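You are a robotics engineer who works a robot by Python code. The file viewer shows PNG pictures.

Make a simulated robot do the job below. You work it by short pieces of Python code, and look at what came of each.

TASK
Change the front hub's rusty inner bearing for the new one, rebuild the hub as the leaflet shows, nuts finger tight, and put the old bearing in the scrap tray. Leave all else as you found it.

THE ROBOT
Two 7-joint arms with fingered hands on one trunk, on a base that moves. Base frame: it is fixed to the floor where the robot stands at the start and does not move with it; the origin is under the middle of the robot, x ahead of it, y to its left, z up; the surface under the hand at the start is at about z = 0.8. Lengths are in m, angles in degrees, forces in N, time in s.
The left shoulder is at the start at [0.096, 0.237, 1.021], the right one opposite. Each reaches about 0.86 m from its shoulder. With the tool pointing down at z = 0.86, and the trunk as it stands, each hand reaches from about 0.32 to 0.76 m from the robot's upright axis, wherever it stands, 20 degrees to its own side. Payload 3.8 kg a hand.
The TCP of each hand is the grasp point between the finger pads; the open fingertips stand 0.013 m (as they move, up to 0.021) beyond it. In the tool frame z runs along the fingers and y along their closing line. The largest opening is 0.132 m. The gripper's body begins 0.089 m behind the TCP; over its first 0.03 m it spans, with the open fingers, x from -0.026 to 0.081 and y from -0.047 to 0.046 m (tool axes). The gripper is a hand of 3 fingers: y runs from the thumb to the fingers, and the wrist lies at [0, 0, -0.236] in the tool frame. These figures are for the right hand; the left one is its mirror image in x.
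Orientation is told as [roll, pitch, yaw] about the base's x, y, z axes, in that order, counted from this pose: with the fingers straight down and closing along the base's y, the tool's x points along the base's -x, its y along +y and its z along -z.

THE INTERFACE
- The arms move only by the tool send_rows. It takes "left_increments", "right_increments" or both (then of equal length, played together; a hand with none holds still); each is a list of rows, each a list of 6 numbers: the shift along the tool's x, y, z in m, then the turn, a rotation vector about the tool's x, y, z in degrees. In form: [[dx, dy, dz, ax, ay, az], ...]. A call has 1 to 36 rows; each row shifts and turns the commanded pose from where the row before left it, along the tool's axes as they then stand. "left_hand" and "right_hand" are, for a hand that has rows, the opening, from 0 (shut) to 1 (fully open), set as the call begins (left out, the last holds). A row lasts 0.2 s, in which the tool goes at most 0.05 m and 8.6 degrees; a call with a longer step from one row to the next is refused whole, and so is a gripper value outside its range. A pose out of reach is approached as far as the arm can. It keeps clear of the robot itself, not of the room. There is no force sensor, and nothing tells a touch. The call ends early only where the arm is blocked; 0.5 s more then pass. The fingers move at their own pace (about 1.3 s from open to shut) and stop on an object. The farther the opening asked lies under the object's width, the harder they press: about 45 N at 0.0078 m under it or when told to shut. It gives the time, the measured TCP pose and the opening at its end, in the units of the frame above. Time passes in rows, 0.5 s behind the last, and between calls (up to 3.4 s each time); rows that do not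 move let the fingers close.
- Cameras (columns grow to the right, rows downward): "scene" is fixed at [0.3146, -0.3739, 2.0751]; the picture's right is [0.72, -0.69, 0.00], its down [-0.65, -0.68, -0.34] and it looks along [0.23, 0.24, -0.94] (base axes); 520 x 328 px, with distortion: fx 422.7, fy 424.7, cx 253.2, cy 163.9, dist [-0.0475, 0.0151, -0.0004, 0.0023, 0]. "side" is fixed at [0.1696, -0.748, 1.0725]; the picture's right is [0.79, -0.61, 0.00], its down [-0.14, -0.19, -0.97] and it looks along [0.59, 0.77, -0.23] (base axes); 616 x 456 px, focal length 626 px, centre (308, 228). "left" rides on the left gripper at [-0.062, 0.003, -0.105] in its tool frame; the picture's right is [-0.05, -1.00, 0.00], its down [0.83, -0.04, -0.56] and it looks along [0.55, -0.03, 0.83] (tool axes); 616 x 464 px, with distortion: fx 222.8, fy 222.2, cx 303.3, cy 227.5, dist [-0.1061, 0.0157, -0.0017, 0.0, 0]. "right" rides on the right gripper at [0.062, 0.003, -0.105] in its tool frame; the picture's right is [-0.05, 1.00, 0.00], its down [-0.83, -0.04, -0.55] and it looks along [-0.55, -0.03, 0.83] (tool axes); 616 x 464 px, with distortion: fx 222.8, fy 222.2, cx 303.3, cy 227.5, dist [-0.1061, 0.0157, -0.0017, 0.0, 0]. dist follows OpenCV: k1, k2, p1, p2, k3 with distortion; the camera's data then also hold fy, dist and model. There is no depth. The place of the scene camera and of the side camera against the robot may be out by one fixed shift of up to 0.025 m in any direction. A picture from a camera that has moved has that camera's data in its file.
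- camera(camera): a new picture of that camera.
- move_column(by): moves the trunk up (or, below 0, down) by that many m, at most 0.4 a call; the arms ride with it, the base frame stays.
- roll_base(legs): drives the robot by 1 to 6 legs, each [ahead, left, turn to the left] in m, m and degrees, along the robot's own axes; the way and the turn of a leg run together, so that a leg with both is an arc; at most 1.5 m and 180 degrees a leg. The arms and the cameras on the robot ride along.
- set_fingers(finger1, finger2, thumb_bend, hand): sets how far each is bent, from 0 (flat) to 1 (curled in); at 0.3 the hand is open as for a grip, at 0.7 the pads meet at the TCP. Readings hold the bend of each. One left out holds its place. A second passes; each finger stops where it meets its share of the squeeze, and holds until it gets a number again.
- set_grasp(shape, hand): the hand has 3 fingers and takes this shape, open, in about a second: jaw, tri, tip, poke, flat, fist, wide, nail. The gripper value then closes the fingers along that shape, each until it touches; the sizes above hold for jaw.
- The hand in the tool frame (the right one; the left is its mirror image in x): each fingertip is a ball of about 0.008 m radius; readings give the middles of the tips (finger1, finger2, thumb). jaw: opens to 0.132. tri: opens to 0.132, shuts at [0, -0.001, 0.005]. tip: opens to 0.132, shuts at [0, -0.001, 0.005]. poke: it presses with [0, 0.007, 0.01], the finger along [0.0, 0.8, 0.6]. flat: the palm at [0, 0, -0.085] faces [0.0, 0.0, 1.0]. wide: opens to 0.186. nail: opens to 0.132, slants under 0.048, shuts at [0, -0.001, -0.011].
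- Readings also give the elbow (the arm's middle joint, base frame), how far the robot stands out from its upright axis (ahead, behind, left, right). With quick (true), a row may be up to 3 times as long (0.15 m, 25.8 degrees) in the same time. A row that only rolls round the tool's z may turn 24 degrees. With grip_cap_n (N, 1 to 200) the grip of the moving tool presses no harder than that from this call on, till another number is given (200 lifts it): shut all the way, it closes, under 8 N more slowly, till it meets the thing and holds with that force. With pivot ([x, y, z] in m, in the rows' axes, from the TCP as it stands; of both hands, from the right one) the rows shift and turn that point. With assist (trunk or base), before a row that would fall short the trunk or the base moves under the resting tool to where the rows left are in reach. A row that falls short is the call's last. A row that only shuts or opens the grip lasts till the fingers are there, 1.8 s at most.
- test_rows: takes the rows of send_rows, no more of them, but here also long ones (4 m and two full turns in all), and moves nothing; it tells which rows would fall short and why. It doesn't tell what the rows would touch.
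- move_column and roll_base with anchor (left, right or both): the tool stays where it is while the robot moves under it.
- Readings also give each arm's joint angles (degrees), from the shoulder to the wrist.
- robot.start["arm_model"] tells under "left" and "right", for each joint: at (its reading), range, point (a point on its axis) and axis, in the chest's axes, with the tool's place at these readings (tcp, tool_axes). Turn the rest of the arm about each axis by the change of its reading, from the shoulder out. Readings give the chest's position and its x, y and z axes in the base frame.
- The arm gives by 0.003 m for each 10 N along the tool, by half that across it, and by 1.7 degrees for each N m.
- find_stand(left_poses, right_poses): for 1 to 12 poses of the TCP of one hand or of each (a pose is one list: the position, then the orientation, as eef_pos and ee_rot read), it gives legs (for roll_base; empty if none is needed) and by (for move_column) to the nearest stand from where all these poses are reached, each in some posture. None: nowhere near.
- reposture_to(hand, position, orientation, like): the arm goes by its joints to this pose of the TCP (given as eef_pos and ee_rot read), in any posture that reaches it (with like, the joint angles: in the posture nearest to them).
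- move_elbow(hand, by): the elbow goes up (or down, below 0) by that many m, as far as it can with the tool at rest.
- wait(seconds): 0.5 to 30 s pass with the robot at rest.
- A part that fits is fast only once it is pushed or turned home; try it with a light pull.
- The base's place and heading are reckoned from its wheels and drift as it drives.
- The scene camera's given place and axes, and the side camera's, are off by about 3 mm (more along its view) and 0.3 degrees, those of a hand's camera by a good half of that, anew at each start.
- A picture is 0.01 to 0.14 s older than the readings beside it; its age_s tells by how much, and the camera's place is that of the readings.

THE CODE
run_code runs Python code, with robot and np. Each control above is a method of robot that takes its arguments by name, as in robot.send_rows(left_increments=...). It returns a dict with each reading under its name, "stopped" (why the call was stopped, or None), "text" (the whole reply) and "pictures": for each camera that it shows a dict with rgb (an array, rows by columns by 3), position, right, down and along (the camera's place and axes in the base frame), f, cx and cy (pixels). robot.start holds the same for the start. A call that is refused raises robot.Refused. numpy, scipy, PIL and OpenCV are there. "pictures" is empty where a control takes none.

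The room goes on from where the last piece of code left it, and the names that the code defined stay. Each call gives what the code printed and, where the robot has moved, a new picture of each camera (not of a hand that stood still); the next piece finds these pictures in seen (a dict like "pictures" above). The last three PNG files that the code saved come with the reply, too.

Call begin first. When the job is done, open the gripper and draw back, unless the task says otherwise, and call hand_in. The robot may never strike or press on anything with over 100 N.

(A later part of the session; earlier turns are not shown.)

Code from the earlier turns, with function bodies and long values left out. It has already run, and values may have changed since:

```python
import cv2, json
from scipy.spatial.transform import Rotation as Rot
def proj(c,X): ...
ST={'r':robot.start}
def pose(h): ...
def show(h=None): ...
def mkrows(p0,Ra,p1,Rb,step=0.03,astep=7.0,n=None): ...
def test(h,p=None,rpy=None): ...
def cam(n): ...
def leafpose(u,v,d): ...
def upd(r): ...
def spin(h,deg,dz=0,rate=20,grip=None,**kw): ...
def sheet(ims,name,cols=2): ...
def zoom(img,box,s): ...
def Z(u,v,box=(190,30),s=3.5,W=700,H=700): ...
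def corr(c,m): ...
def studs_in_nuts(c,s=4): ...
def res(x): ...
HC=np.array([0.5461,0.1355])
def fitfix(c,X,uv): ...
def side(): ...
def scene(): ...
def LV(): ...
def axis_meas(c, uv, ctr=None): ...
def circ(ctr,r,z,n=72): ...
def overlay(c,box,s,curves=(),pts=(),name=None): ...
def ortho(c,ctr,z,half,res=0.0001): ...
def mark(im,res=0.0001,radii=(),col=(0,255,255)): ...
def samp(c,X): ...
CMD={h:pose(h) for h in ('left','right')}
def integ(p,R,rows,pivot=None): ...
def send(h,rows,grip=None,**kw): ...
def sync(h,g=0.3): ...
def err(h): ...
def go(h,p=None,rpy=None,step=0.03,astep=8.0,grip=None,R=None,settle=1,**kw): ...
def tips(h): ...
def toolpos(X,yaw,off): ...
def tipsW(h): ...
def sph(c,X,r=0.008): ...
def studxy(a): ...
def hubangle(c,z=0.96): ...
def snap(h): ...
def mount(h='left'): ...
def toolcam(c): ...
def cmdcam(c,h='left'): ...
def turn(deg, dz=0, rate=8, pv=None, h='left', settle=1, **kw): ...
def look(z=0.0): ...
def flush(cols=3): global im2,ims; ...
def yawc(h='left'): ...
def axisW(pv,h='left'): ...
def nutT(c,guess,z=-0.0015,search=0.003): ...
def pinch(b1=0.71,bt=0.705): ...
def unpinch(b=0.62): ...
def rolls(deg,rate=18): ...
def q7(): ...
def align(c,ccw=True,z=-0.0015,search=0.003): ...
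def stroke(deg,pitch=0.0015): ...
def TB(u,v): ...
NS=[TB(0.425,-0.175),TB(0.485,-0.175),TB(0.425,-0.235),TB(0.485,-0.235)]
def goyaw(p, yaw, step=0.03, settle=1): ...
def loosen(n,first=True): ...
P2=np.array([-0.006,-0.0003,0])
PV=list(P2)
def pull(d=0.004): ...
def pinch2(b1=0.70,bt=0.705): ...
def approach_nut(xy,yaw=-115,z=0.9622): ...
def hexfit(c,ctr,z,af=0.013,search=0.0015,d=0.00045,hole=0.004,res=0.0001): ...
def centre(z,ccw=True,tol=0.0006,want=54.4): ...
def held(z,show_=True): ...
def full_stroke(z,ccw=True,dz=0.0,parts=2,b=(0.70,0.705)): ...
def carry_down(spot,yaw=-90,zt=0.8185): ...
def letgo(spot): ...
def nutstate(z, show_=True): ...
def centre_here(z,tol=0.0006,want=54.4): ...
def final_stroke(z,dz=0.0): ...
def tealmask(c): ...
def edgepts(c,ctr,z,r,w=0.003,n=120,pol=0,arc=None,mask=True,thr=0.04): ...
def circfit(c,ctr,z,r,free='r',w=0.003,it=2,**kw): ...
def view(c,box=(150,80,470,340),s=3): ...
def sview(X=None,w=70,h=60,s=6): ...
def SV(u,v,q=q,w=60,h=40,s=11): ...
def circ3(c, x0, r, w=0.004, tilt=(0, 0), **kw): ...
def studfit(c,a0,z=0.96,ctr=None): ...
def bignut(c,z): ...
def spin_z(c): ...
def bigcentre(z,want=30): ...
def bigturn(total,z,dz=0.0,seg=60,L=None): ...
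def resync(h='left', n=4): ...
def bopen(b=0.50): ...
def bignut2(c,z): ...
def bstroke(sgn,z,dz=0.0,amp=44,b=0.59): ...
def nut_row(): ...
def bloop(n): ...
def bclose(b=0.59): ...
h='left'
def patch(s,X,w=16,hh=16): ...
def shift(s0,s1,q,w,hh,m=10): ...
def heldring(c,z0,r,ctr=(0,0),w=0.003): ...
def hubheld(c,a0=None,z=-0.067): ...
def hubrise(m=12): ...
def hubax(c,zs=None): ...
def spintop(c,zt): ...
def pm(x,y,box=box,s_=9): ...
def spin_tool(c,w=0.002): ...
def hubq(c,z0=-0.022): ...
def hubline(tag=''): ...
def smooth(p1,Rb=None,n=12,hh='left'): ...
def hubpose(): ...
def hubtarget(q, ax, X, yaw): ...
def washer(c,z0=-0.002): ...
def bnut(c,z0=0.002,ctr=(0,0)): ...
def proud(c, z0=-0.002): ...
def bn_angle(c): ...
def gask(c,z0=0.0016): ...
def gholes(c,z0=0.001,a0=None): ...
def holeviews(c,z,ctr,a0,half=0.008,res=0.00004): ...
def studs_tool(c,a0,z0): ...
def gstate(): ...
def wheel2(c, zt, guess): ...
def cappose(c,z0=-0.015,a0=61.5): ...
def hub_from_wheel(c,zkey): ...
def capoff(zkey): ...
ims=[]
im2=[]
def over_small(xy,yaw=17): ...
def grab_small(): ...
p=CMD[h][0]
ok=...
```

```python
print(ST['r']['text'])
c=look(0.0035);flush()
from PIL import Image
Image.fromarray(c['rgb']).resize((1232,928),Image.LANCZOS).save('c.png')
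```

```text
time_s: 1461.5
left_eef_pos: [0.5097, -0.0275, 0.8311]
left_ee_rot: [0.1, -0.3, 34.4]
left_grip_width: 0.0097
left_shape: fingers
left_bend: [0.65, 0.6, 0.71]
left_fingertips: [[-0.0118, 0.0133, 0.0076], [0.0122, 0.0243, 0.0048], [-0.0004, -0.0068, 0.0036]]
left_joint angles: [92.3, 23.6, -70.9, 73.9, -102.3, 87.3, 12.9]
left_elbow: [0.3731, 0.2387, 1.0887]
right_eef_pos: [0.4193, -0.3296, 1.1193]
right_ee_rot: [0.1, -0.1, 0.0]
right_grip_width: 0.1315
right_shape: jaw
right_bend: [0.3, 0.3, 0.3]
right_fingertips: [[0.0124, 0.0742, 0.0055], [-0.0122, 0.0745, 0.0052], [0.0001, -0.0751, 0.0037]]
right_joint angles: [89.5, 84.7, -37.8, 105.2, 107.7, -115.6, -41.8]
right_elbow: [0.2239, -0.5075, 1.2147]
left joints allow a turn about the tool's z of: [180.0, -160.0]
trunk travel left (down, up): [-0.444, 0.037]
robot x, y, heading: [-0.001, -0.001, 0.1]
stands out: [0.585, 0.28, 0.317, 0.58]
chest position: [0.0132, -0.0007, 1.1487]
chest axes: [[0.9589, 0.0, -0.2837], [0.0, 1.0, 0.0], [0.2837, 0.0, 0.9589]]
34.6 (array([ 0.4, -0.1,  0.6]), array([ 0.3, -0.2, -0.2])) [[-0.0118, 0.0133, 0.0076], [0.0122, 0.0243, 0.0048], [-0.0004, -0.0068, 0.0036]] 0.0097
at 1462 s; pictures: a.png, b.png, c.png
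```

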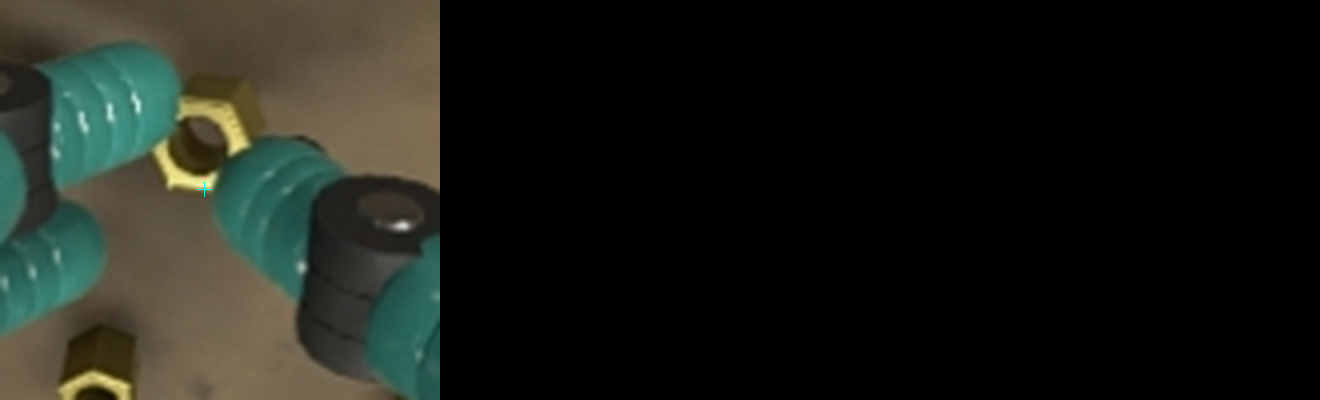

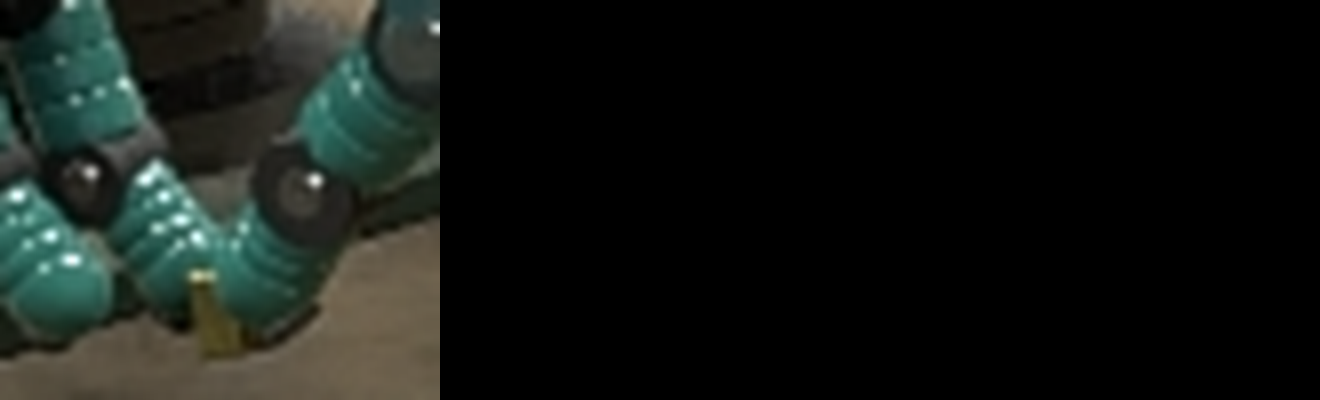

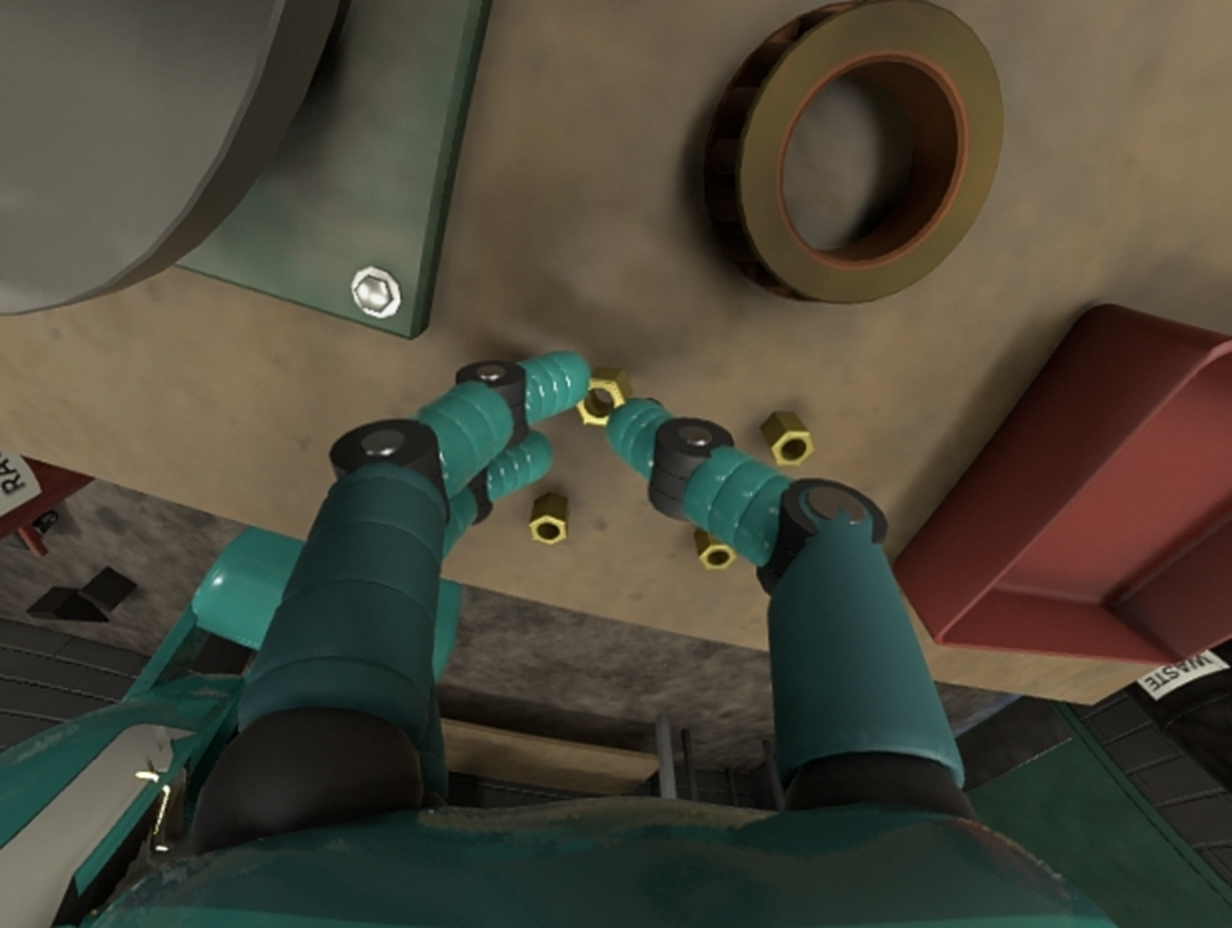

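```python
p=CMD[h][0];go(h,[p[0],p[1],0.8185],step=0.004,settle=1)
unpinch(0.66);unpinch(0.62)
send(h,[[0]*6],grip_cap_n=5)
print(centre_here(0.005))
def nutwire(q,z,a,tilt=(0,0),H=0.014):
    # wire model of a small nut in the tool frame: top at (q,z), tilt = dx/dz, dy/dz in degrees
    ax=np.array([np.tan(np.radians(tilt[0])),np.tan(np.radians(tilt[1])),1.]);ax/=np.linalg.norm(ax)
    Rm=Rot.align_vectors([ax],[[0,0,1]])[0].as_matrix();an=np.radians(a+30+60*np.arange(7));V=np.c_[np.cos(an),np.sin(an),0*an]*0.0075
    L=lambda A,B:np.linspace(A,B,6);T=np.r_[q[:2],z]
    top=np.vstack([L(V[k],V[k+1]) for k in range(6)]);return [T+top@Rm.T,T+(top+[0,0,H])@Rm.T]
def lookn(z,tilt=(0,0)):
    c=LV();tc=toolcam(c);q_,a,s_=nutT(c,P2,z,0.005);sdv=side();q=proj(sdv,CMD['left'][0])[0].astype(int)
    ims.append(overlay(tc,(270,170,340,235),6,nutwire(q_,z,a,tilt),[]));im2.append(overlay(sdv,(q[0]-27,q[1]-22,q[0]+28,q[1]+22),8,[],[]))
    print(((q_-P2[:2])*1000).round(1),a,s_,err('left')[0],tips('left')[[0,2]].tolist(),ST['r']['left_bend']);return c
lookn(0.005)
p=CMD[h][0];go(h,[p[0],p[1],0.8150],step=0.002,settle=1)
lookn(0.0015)
for b in (0.65,0.66,0.67,0.68):
    pinch(b,b);lookn(0.0015)
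flush()
```

```text
centre [1.2 1.6] 52.4 18.8 2
  centre [ 0.5 -0.9] 51.7 18.8 3
True
[-0.5 -0.1] 54.9 19.0 [ 0.4  0.7 -0.5] [[-0.0122, 0.0211, 0.0041], [0.0002, -0.0213, 0.0038]] [0.62, 0.6, 0.62]
[-1.3  0.1] 55.1 19.0 [-0.4 -0.5  0.3] [[-0.0122, 0.0211, 0.0041], [0.0002, -0.0213, 0.0038]] [0.62, 0.6, 0.62]
[-1.3  0.1] 55.2 19.2 [-0.3 -0.6  0.3] [[-0.0124, 0.0174, 0.0045], [0.0003, -0.018, 0.0039]] [0.65, 0.6, 0.65]
[-1.3  0.1] 55.3 19.3 [-0.4 -0.6  0.3] [[-0.012, 0.0146, 0.0055], [-0.0006, -0.0162, 0.0036]] [0.66, 0.6, 0.66]
[-1.1 -0.7] 54.7 18.9 [-0.4 -0.6  0.3] [[-0.0122, 0.013, 0.0047], [0.0003, -0.0144, 0.0037]] [0.67, 0.6, 0.67]
[-1.4 -0.3] 57.4 18.9 [-0.1 -1.2 -0.2] [[-0.0123, 0.0127, 0.0064], [-0.0003, -0.0121, 0.0053]] [0.67, 0.6, 0.69]
at 1471 s; pictures: scene, left, side, a.png, b.png
```

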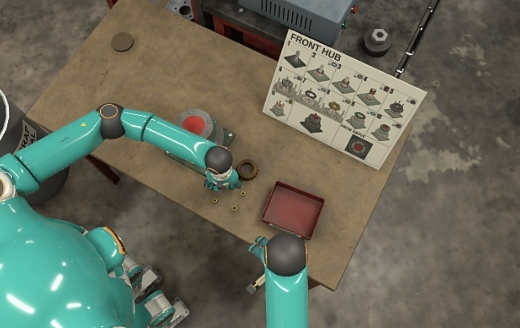

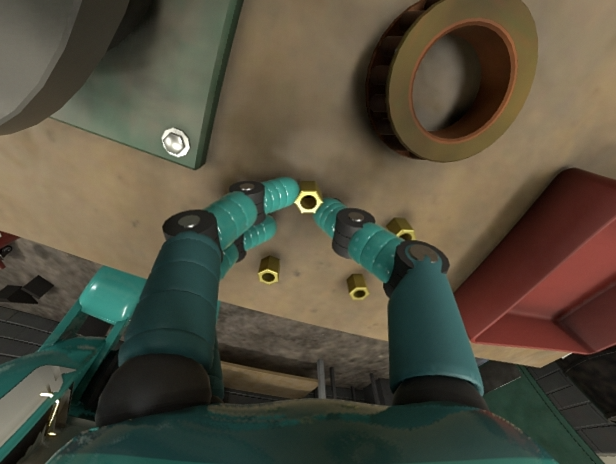

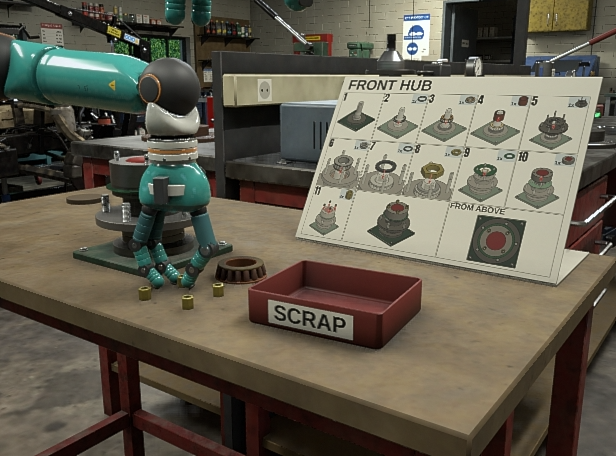

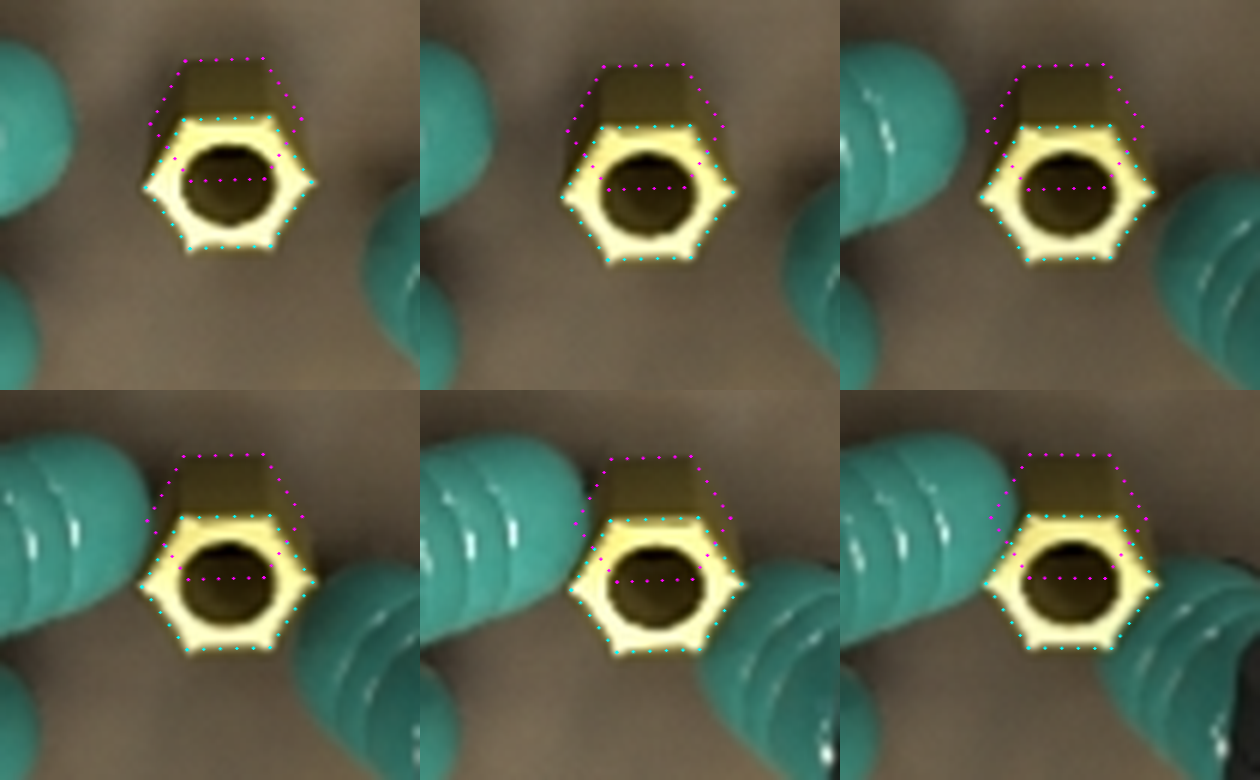

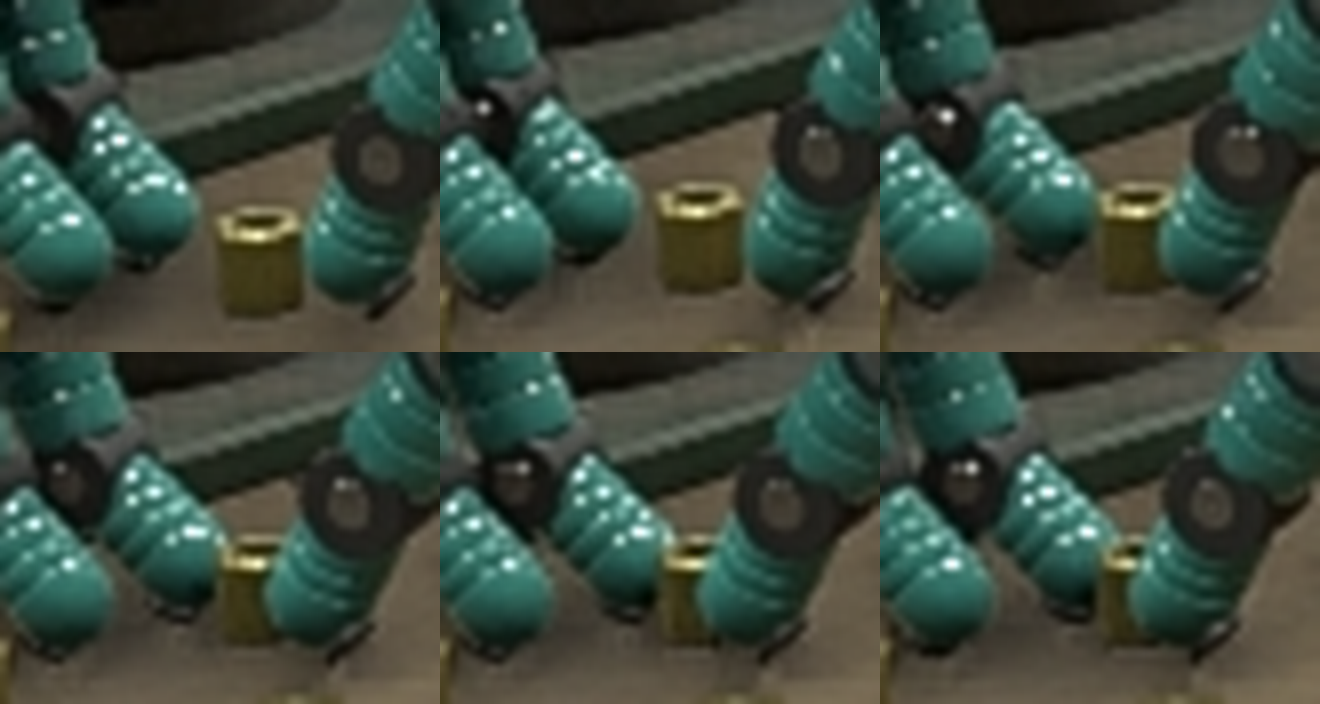

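```python
send(h,[[0,0,-0.002,0,0,0]]*2+[[0]*6],pivot=PV);lookn(0.0015)
pinch(0.685,0.685);lookn(0.0015)
send(h,[[0,0,-0.003,0,0,0]]*3+[[0]*6],pivot=PV);lookn(0.0015)
flush()
```

```text
[-1.4  0. ] 58.5 18.7 [-0.9 -0.2  0.6] [[-0.0123, 0.0127, 0.0064], [-0.0003, -0.0121, 0.0053]] [0.67, 0.6, 0.69]
[-1.3 -0.7] 56.7 18.1 [-0.8 -0.3  0.6] [[-0.0118, 0.0113, 0.0051], [-0.0014, -0.0129, 0.004]] [0.68, 0.6, 0.68]
[-1.3 -0.5] 56.6 18.0 [ 0.7  1.7 -0.9] [[-0.0118, 0.0113, 0.0051], [-0.0014, -0.0129, 0.004]] [0.67, 0.6, 0.68]
at 1473 s; pictures: scene, left, side, a.png, b.png
```

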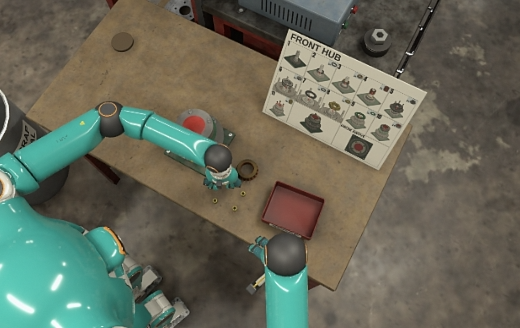

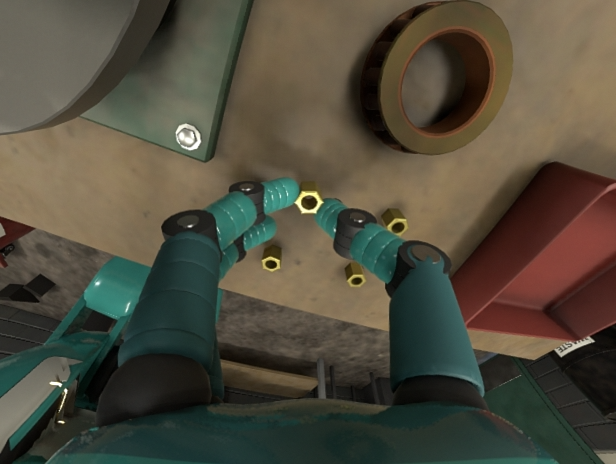

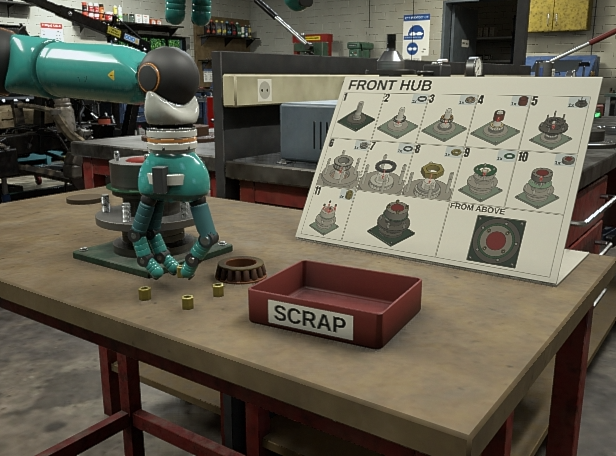

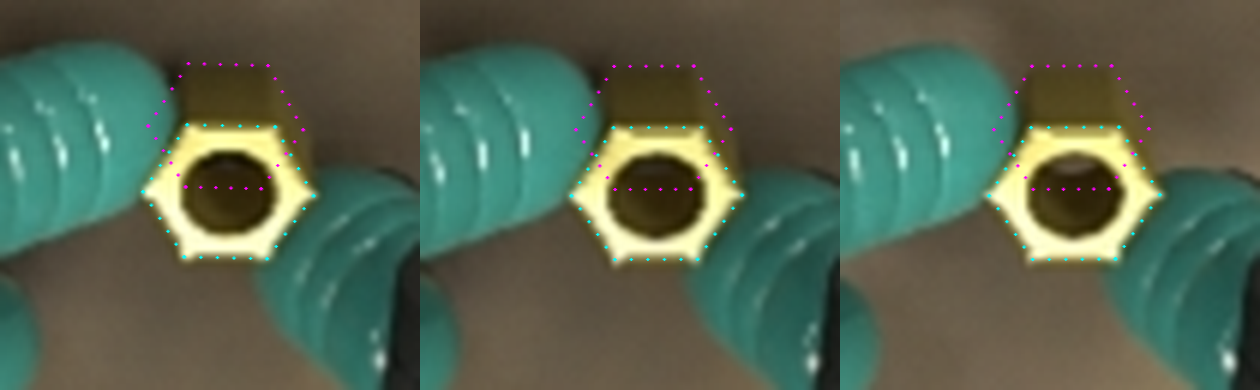

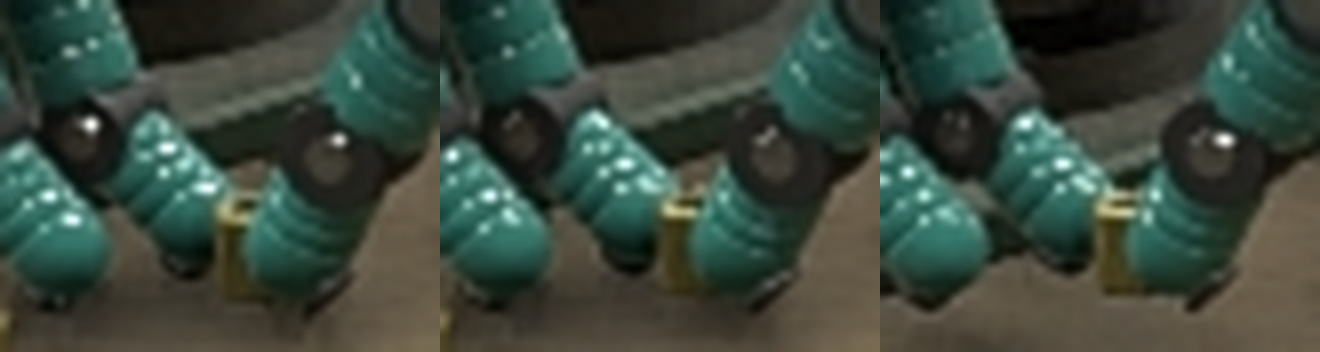

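```python
p=CMD[h][0];smooth([p[0],p[1]-0.005,0.87],n=5);send(h,[[0]*6])
sdv=side();Image.fromarray(zoom(sdv['rgb'],(295,175,575,285),5)).save('a.png')
cr=robot.camera(camera='right')['pictures']['right'];Image.fromarray(zoom(cr['rgb'],(0,0,616,464),2)).save('b.png')
import os;print([f for f in os.listdir('.') if f.endswith('.png')])
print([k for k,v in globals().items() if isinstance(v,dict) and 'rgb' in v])
```

```text
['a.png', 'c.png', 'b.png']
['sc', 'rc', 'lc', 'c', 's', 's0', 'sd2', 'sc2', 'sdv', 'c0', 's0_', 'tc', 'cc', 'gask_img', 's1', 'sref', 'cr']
at 1475 s; pictures: scene, left, side, a.png, b.png
```

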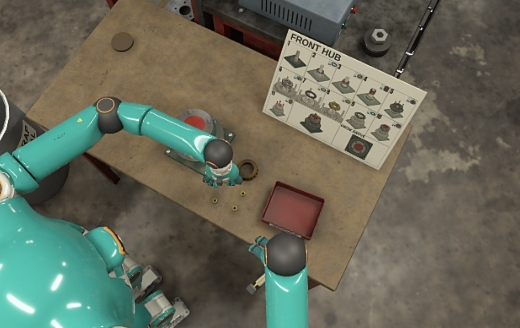

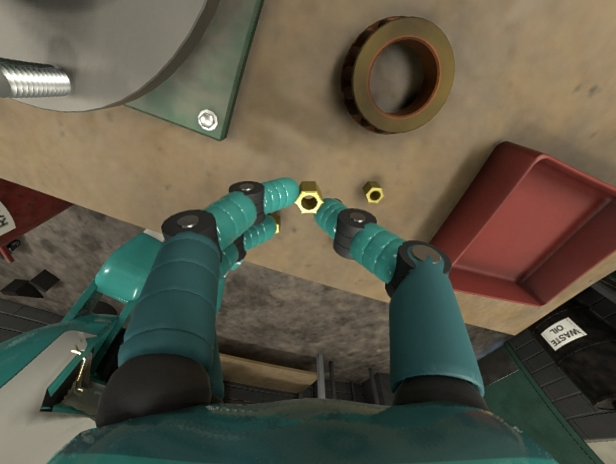

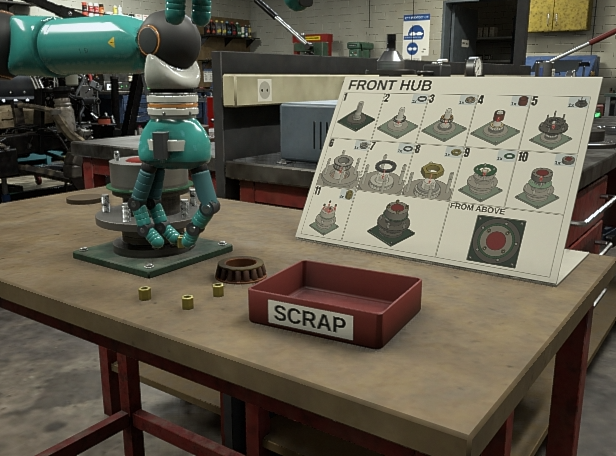

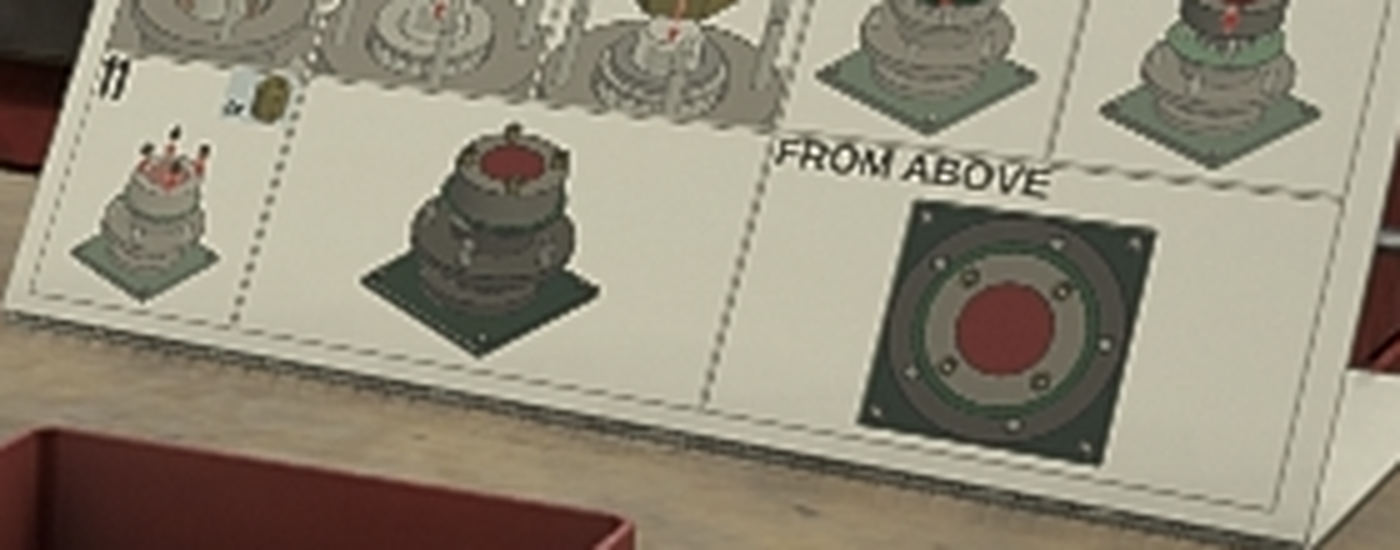

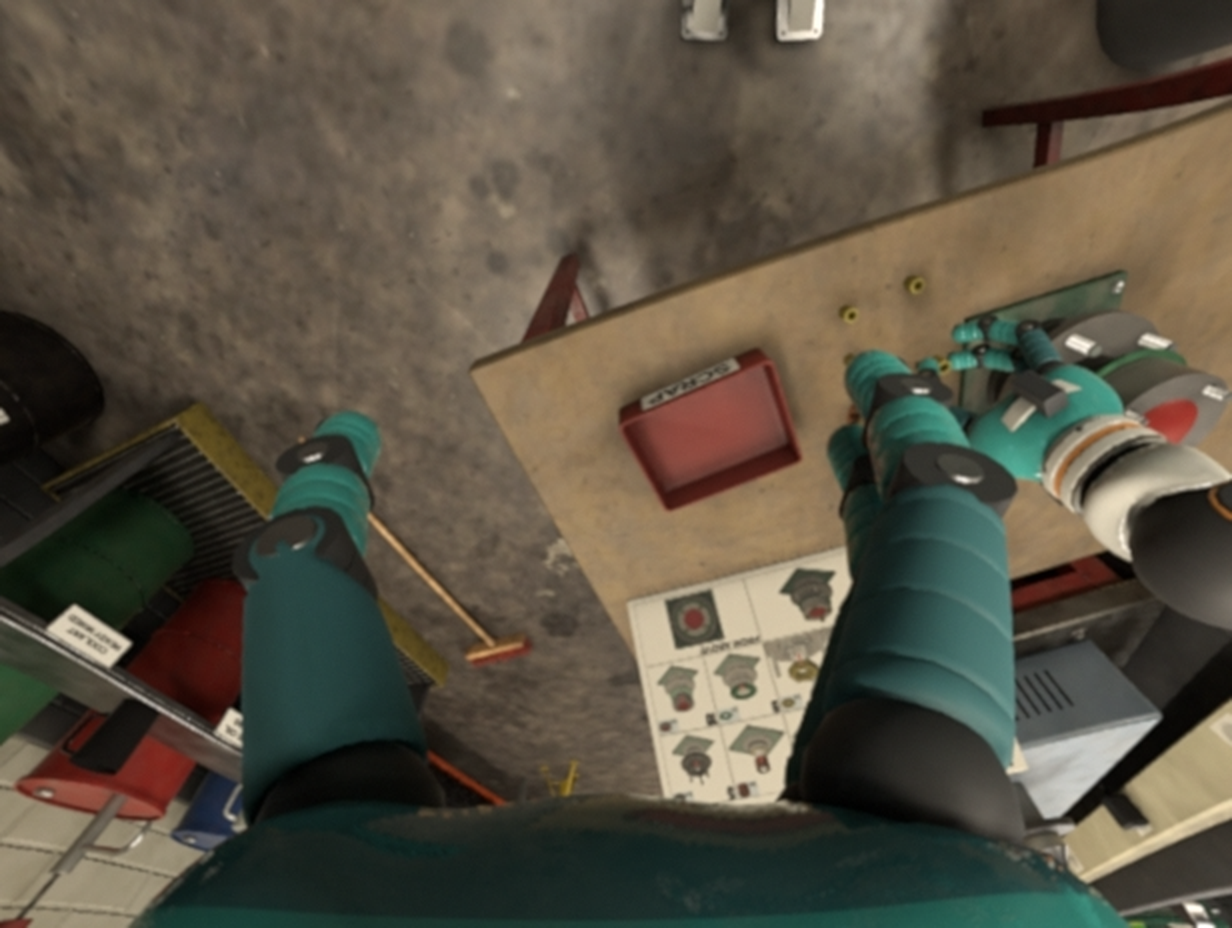

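```python
p=CMD[h][0];smooth([p[0],p[1],1.015],n=9)
SA=-27.0;S4=studxy(SA)
c=LV();qn,a,s_=nutT(c,P2,0.0015,0.004);print(qn,a,s_)
smooth(toolpos([*S4[0],1.01],yawc(),[*qn,0]),n=10);send(h,[[0]*6]*2)
def W2T(X):
    p,R=CMD[h];return (np.atleast_2d(X)-p)@R
def ring3(q,r,tilt=(0,0),n=80):
    a=np.linspace(0,2*np.pi,n,endpoint=False);d=r*np.c_[np.cos(a),np.sin(a)];return np.c_[q[0]+d[:,0],q[1]+d[:,1],q[2]+d@np.radians(tilt)]
c=LV();tc=toolcam(c);qn,a,s_=nutT(c,P2,0.0015,0.004);print(qn,a,s_)
g=W2T([*HC,0.946])[0];qr,t,n=circ3(tc,g,0.0566,w=0.004);print('rim',g.round(4),qr.round(4),t,n)
St=W2T(np.c_[S4,[0.96]*4]);print(St.round(4))
overlay(tc,(190,60,490,300),4,[ring3(qr,0.0566,t)]+[ring3(s,0.003,n=12) for s in St]+nutwire(qn,0.0015,a),[],'a.png')
Image.fromarray(sview(np.r_[HC,0.97],60,50,8)).save('b.png')
```

```text
[-0.0073 -0.0008] 56.5 17.0
[-0.0071 -0.0008] 56.6 14.9
rim [0.0127 0.0408 0.064 ] [0.0144 0.0424 0.0638] [-0.4 -0.1] 108
[[-0.0073 -0.0008  0.05  ]
 [-0.029   0.0609  0.05  ]
 [ 0.0328  0.0825  0.05  ]
 [ 0.0544  0.0208  0.05  ]]
at 1480 s; pictures: scene, left, side, a.png, b.png
```

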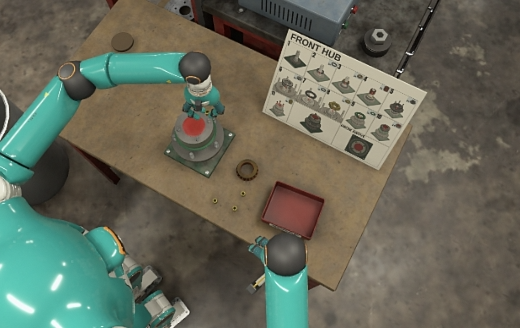

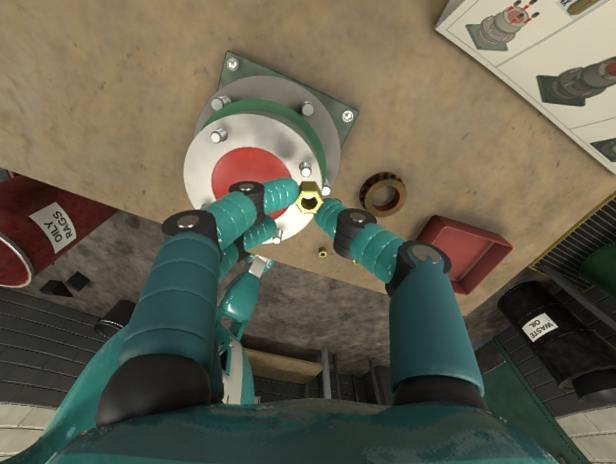

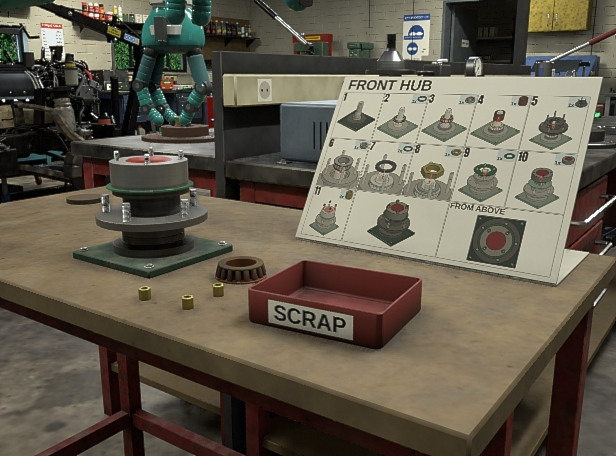

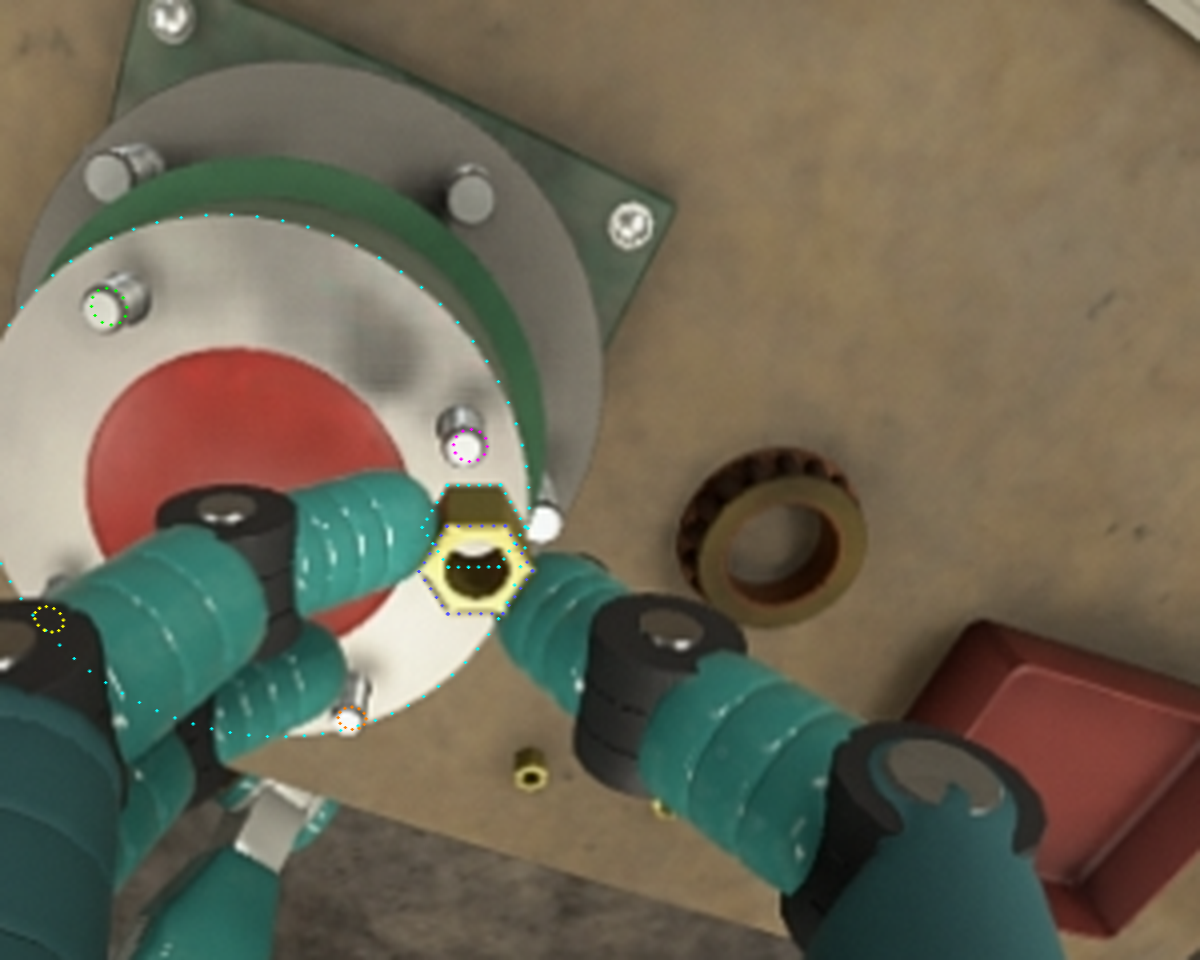

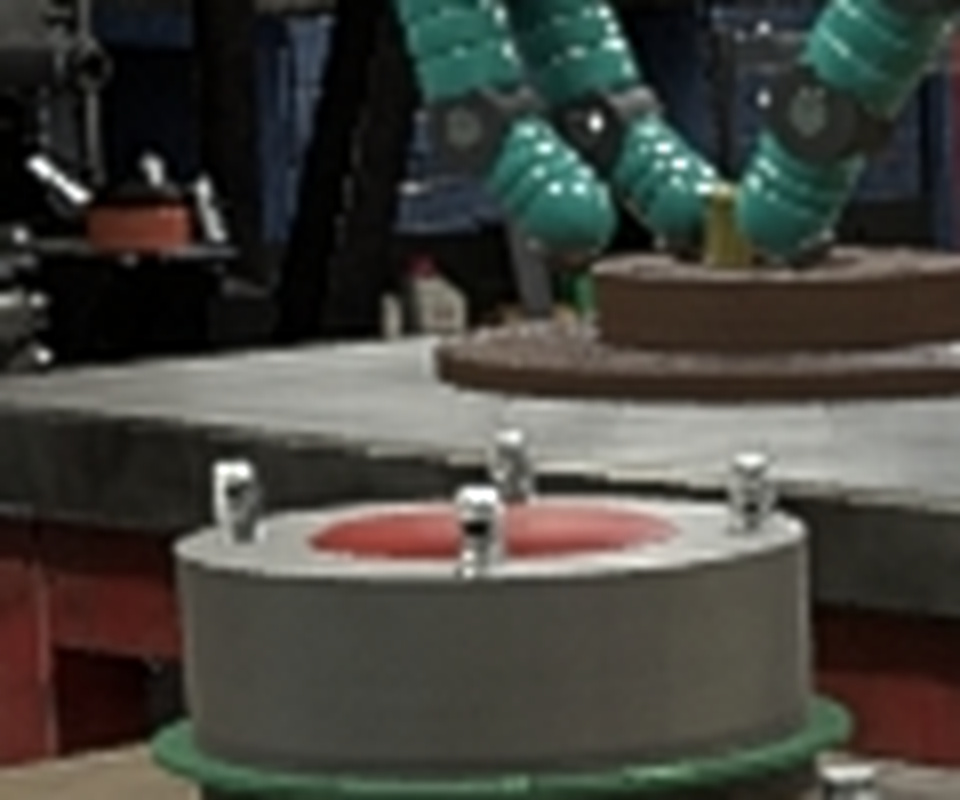

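```python
def rimT(tc):
    g=W2T([*HC,0.946])[0]+RIMO
    return circ3(tc,g,0.0566,w=0.003)
RIMO=np.array([0.0015,0.0015,0])
def tipT(tc,g,z):
    im=ortho(tc,g[:2],z,0.009,0.0002).astype(np.float32).mean(-1);n=im.shape[0];yy,xx=np.mgrid[:n,:n]-(n-1)/2
    rr=np.hypot(*(np.mgrid[:41,:41]-20))*0.0002;ker=(rr<0.0025)/(rr<0.0025).sum()-((rr>0.003)&(rr<0.0038))/((rr>0.003)&(rr<0.0038)).sum()
    m=cv2.filter2D(im,-1,ker.astype(np.float32));k0=(rr<0.0022)/(rr<0.0022).sum();sd_=np.sqrt(np.clip(cv2.filter2D(im*im,-1,k0.astype(np.float32))-cv2.filter2D(im,-1,k0.astype(np.float32))**2,0,None))
    m=(m-2.5*sd_);m[np.hypot(xx,yy)*0.0002>0.004]=-1e9;i,j=np.unravel_index(m.argmax(),m.shape)
    g=g[:2]-np.array([yy[i,j],xx[i,j]])*0.0002
    r=circfit(tc,g,z,0.0029,w=0.0009,n=30,pol=-1,free='',mask=False)
    return (r[0][:2] if r else g),g
def track(k,zn=0.0015,direct=False):
    global OFFS
    c=LV();tc=toolcam(c);qn,a,s_=nutT(c,P2,zn,0.004);qr,t,n=rimT(tc)
    if direct:
        q,g=tipT(tc,W2T([*S4[k],0.96])[0],qr[2]-0.014);OFFS=q-qr[:2];print('  tip',(q*1000).round(1),(g*1000).round(1),'offs',(OFFS*1000).round(1),round(np.linalg.norm(OFFS)*1000,1))
    q=qr[:2]+OFFS;T=np.r_[q,qr[2]-0.014];e=q-qn
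    print('z',CMD[h][0][2].round(4),'nut',(qn*1000).round(1),a,s_,'rim',(qr*1000).round(1),t,n,'e',(e*1000).round(1),'gap',round((T[2]-zn-0.014)*1000,1),err(h)[0])
    ims.append(overlay(tc,(270,150,350,235),5,nutwire(qn,zn,a)+[ring3(T,0.0029,n=12),ring3(qr,0.0566,t,200)],[]));im2.append(sview(np.r_[S4[k],0.968],25,26,8))
    return e
e=track(0,direct=True)
send(h,[[e[0],e[1],0.008,0,0,0],[0]*6,[0]*6]);e=track(0,direct=True)
send(h,[[e[0],e[1],0.008,0,0,0],[0,0,0.006,0,0,0],[0]*6,[0]*6]);e=track(0)
send(h,[[e[0],e[1],0.005,0,0,0],[0,0,0.005,0,0,0],[0]*6,[0]*6]);e=track(0)
flush(4)
```

```text
tip [-6.8  0.3] [-6.8  0.3] offs [-21.2 -42.1] 47.1
z 1.01 nut [-7.1 -0.8] 56.7 14.9 rim [14.4 42.4 63.7] [-0.3 -0. ] 107 e [0.3 1.1] gap 34.2 [ 0.9 -1.5 -0.2]
  tip [-7.6 -0.9] [-7.7 -1. ] offs [-21.2 -42. ] 47.0
z 1.002 nut [-7.1 -0.8] 56.5 14.9 rim [13.6 41.1 55.5] [-0.2  0. ] 111 e [-0.5 -0.1] gap 26.0 [-0.5 -1.6  0. ]
z 0.988 nut [-7.2 -0.8] 57.3 14.8 rim [15.  41.2 42.1] [-0.3 -0.1] 109 e [ 0.9 -0. ] gap 12.6 [ 1.3 -1.   0.6]
z 0.978 nut [-7.1 -0.8] 56.3 14.5 rim [14.4 41.2 31.3] [-0.2  0. ] 105 e [ 0.2 -0. ] gap 1.8 [ 1.1 -0.6 -1.2]
at 1483 s; pictures: scene, left, side, a.png, b.png
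```

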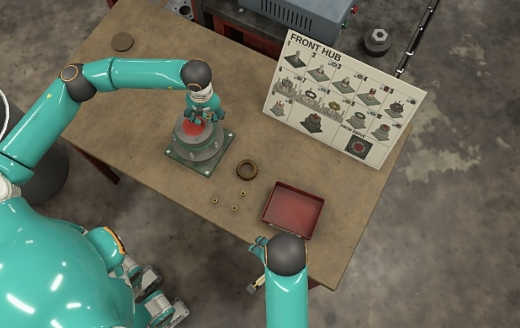

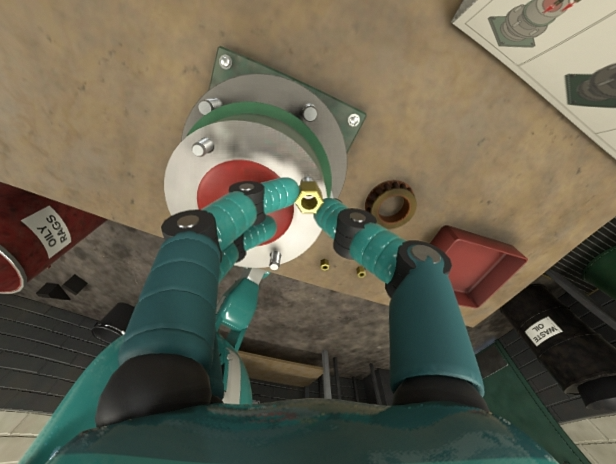

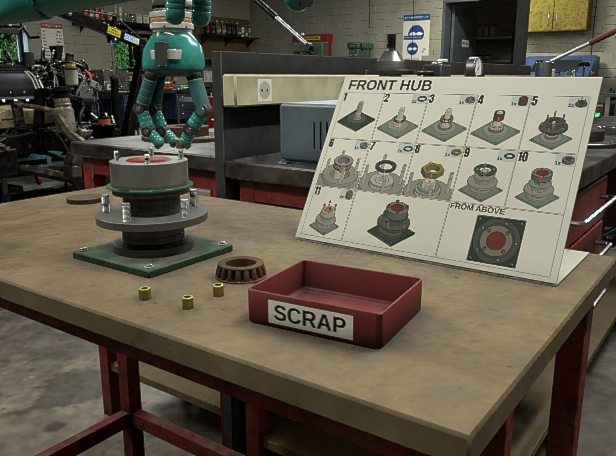

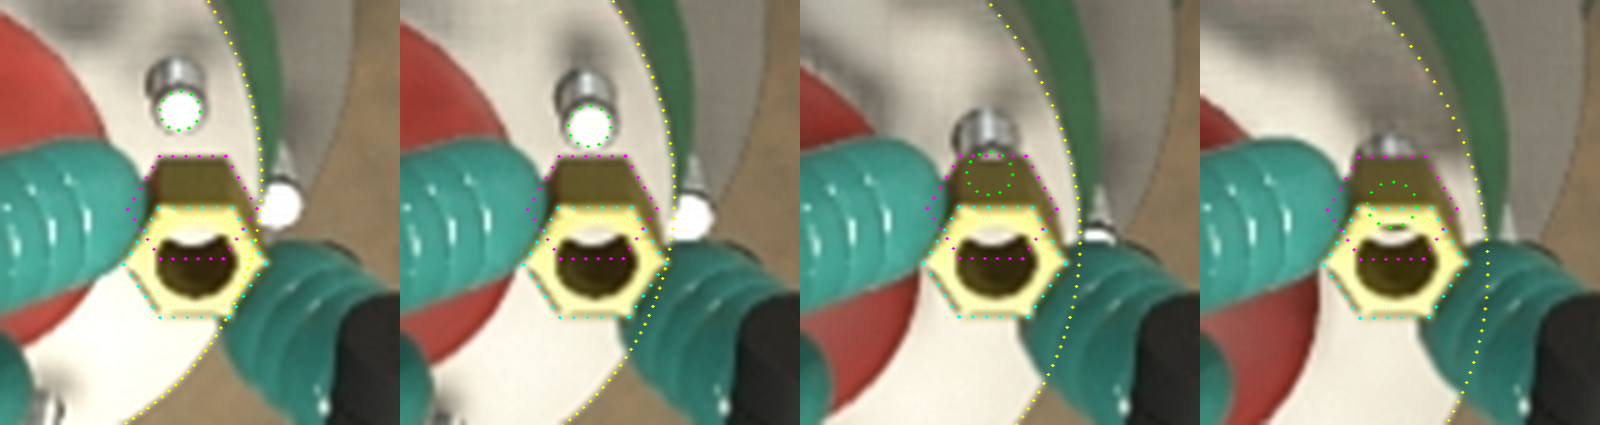

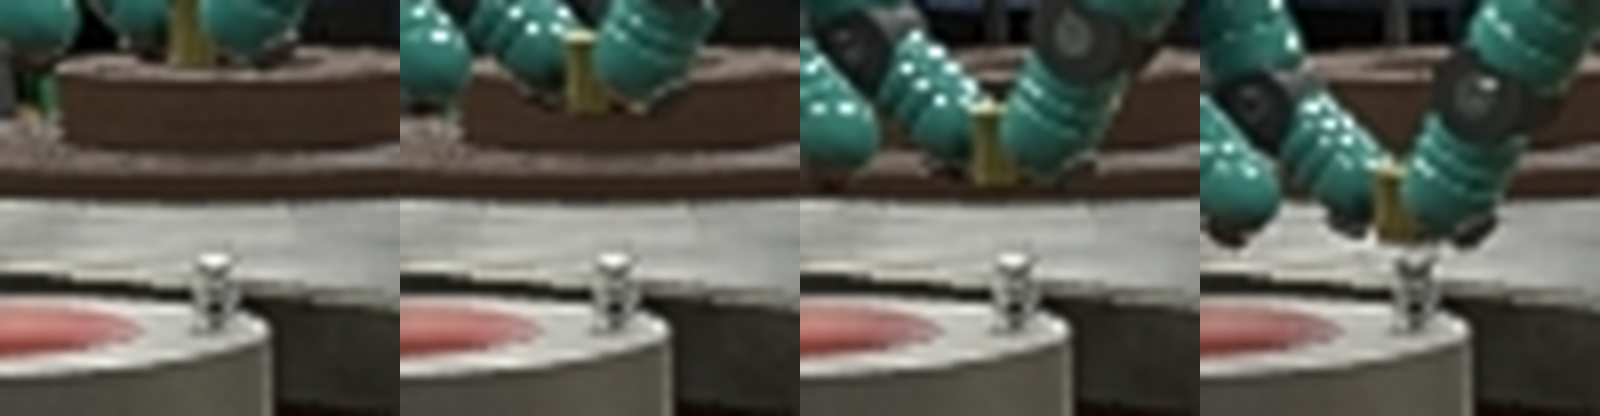

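```python
send(h,[[0,0,0.002,0,0,0]]*2+[[0]*6]);e=track(0)
send(h,[[e[0]/2,e[1]/2,0.002,0,0,0],[0,0,0.002,0,0,0],[0]*6]);e=track(0)
flush(4)
```

```text
z 0.974 nut [-6.8 -0.7] 56.9 15.7 rim [13.7 40.1 27.8] [-0.1 -0.1] 107 e [-0.7 -1.2] gap -1.7 [ 1.4 -0.1 -1.3]
z 0.97 nut [-7.2 -0.8] 57.7 16.0 rim [14.  40.9 23.5] [-0.1  0. ] 101 e [-0.  -0.3] gap -6.0 [-0.9 -1.   0. ]
at 1484 s; pictures: scene, left, side, a.png, b.png
```

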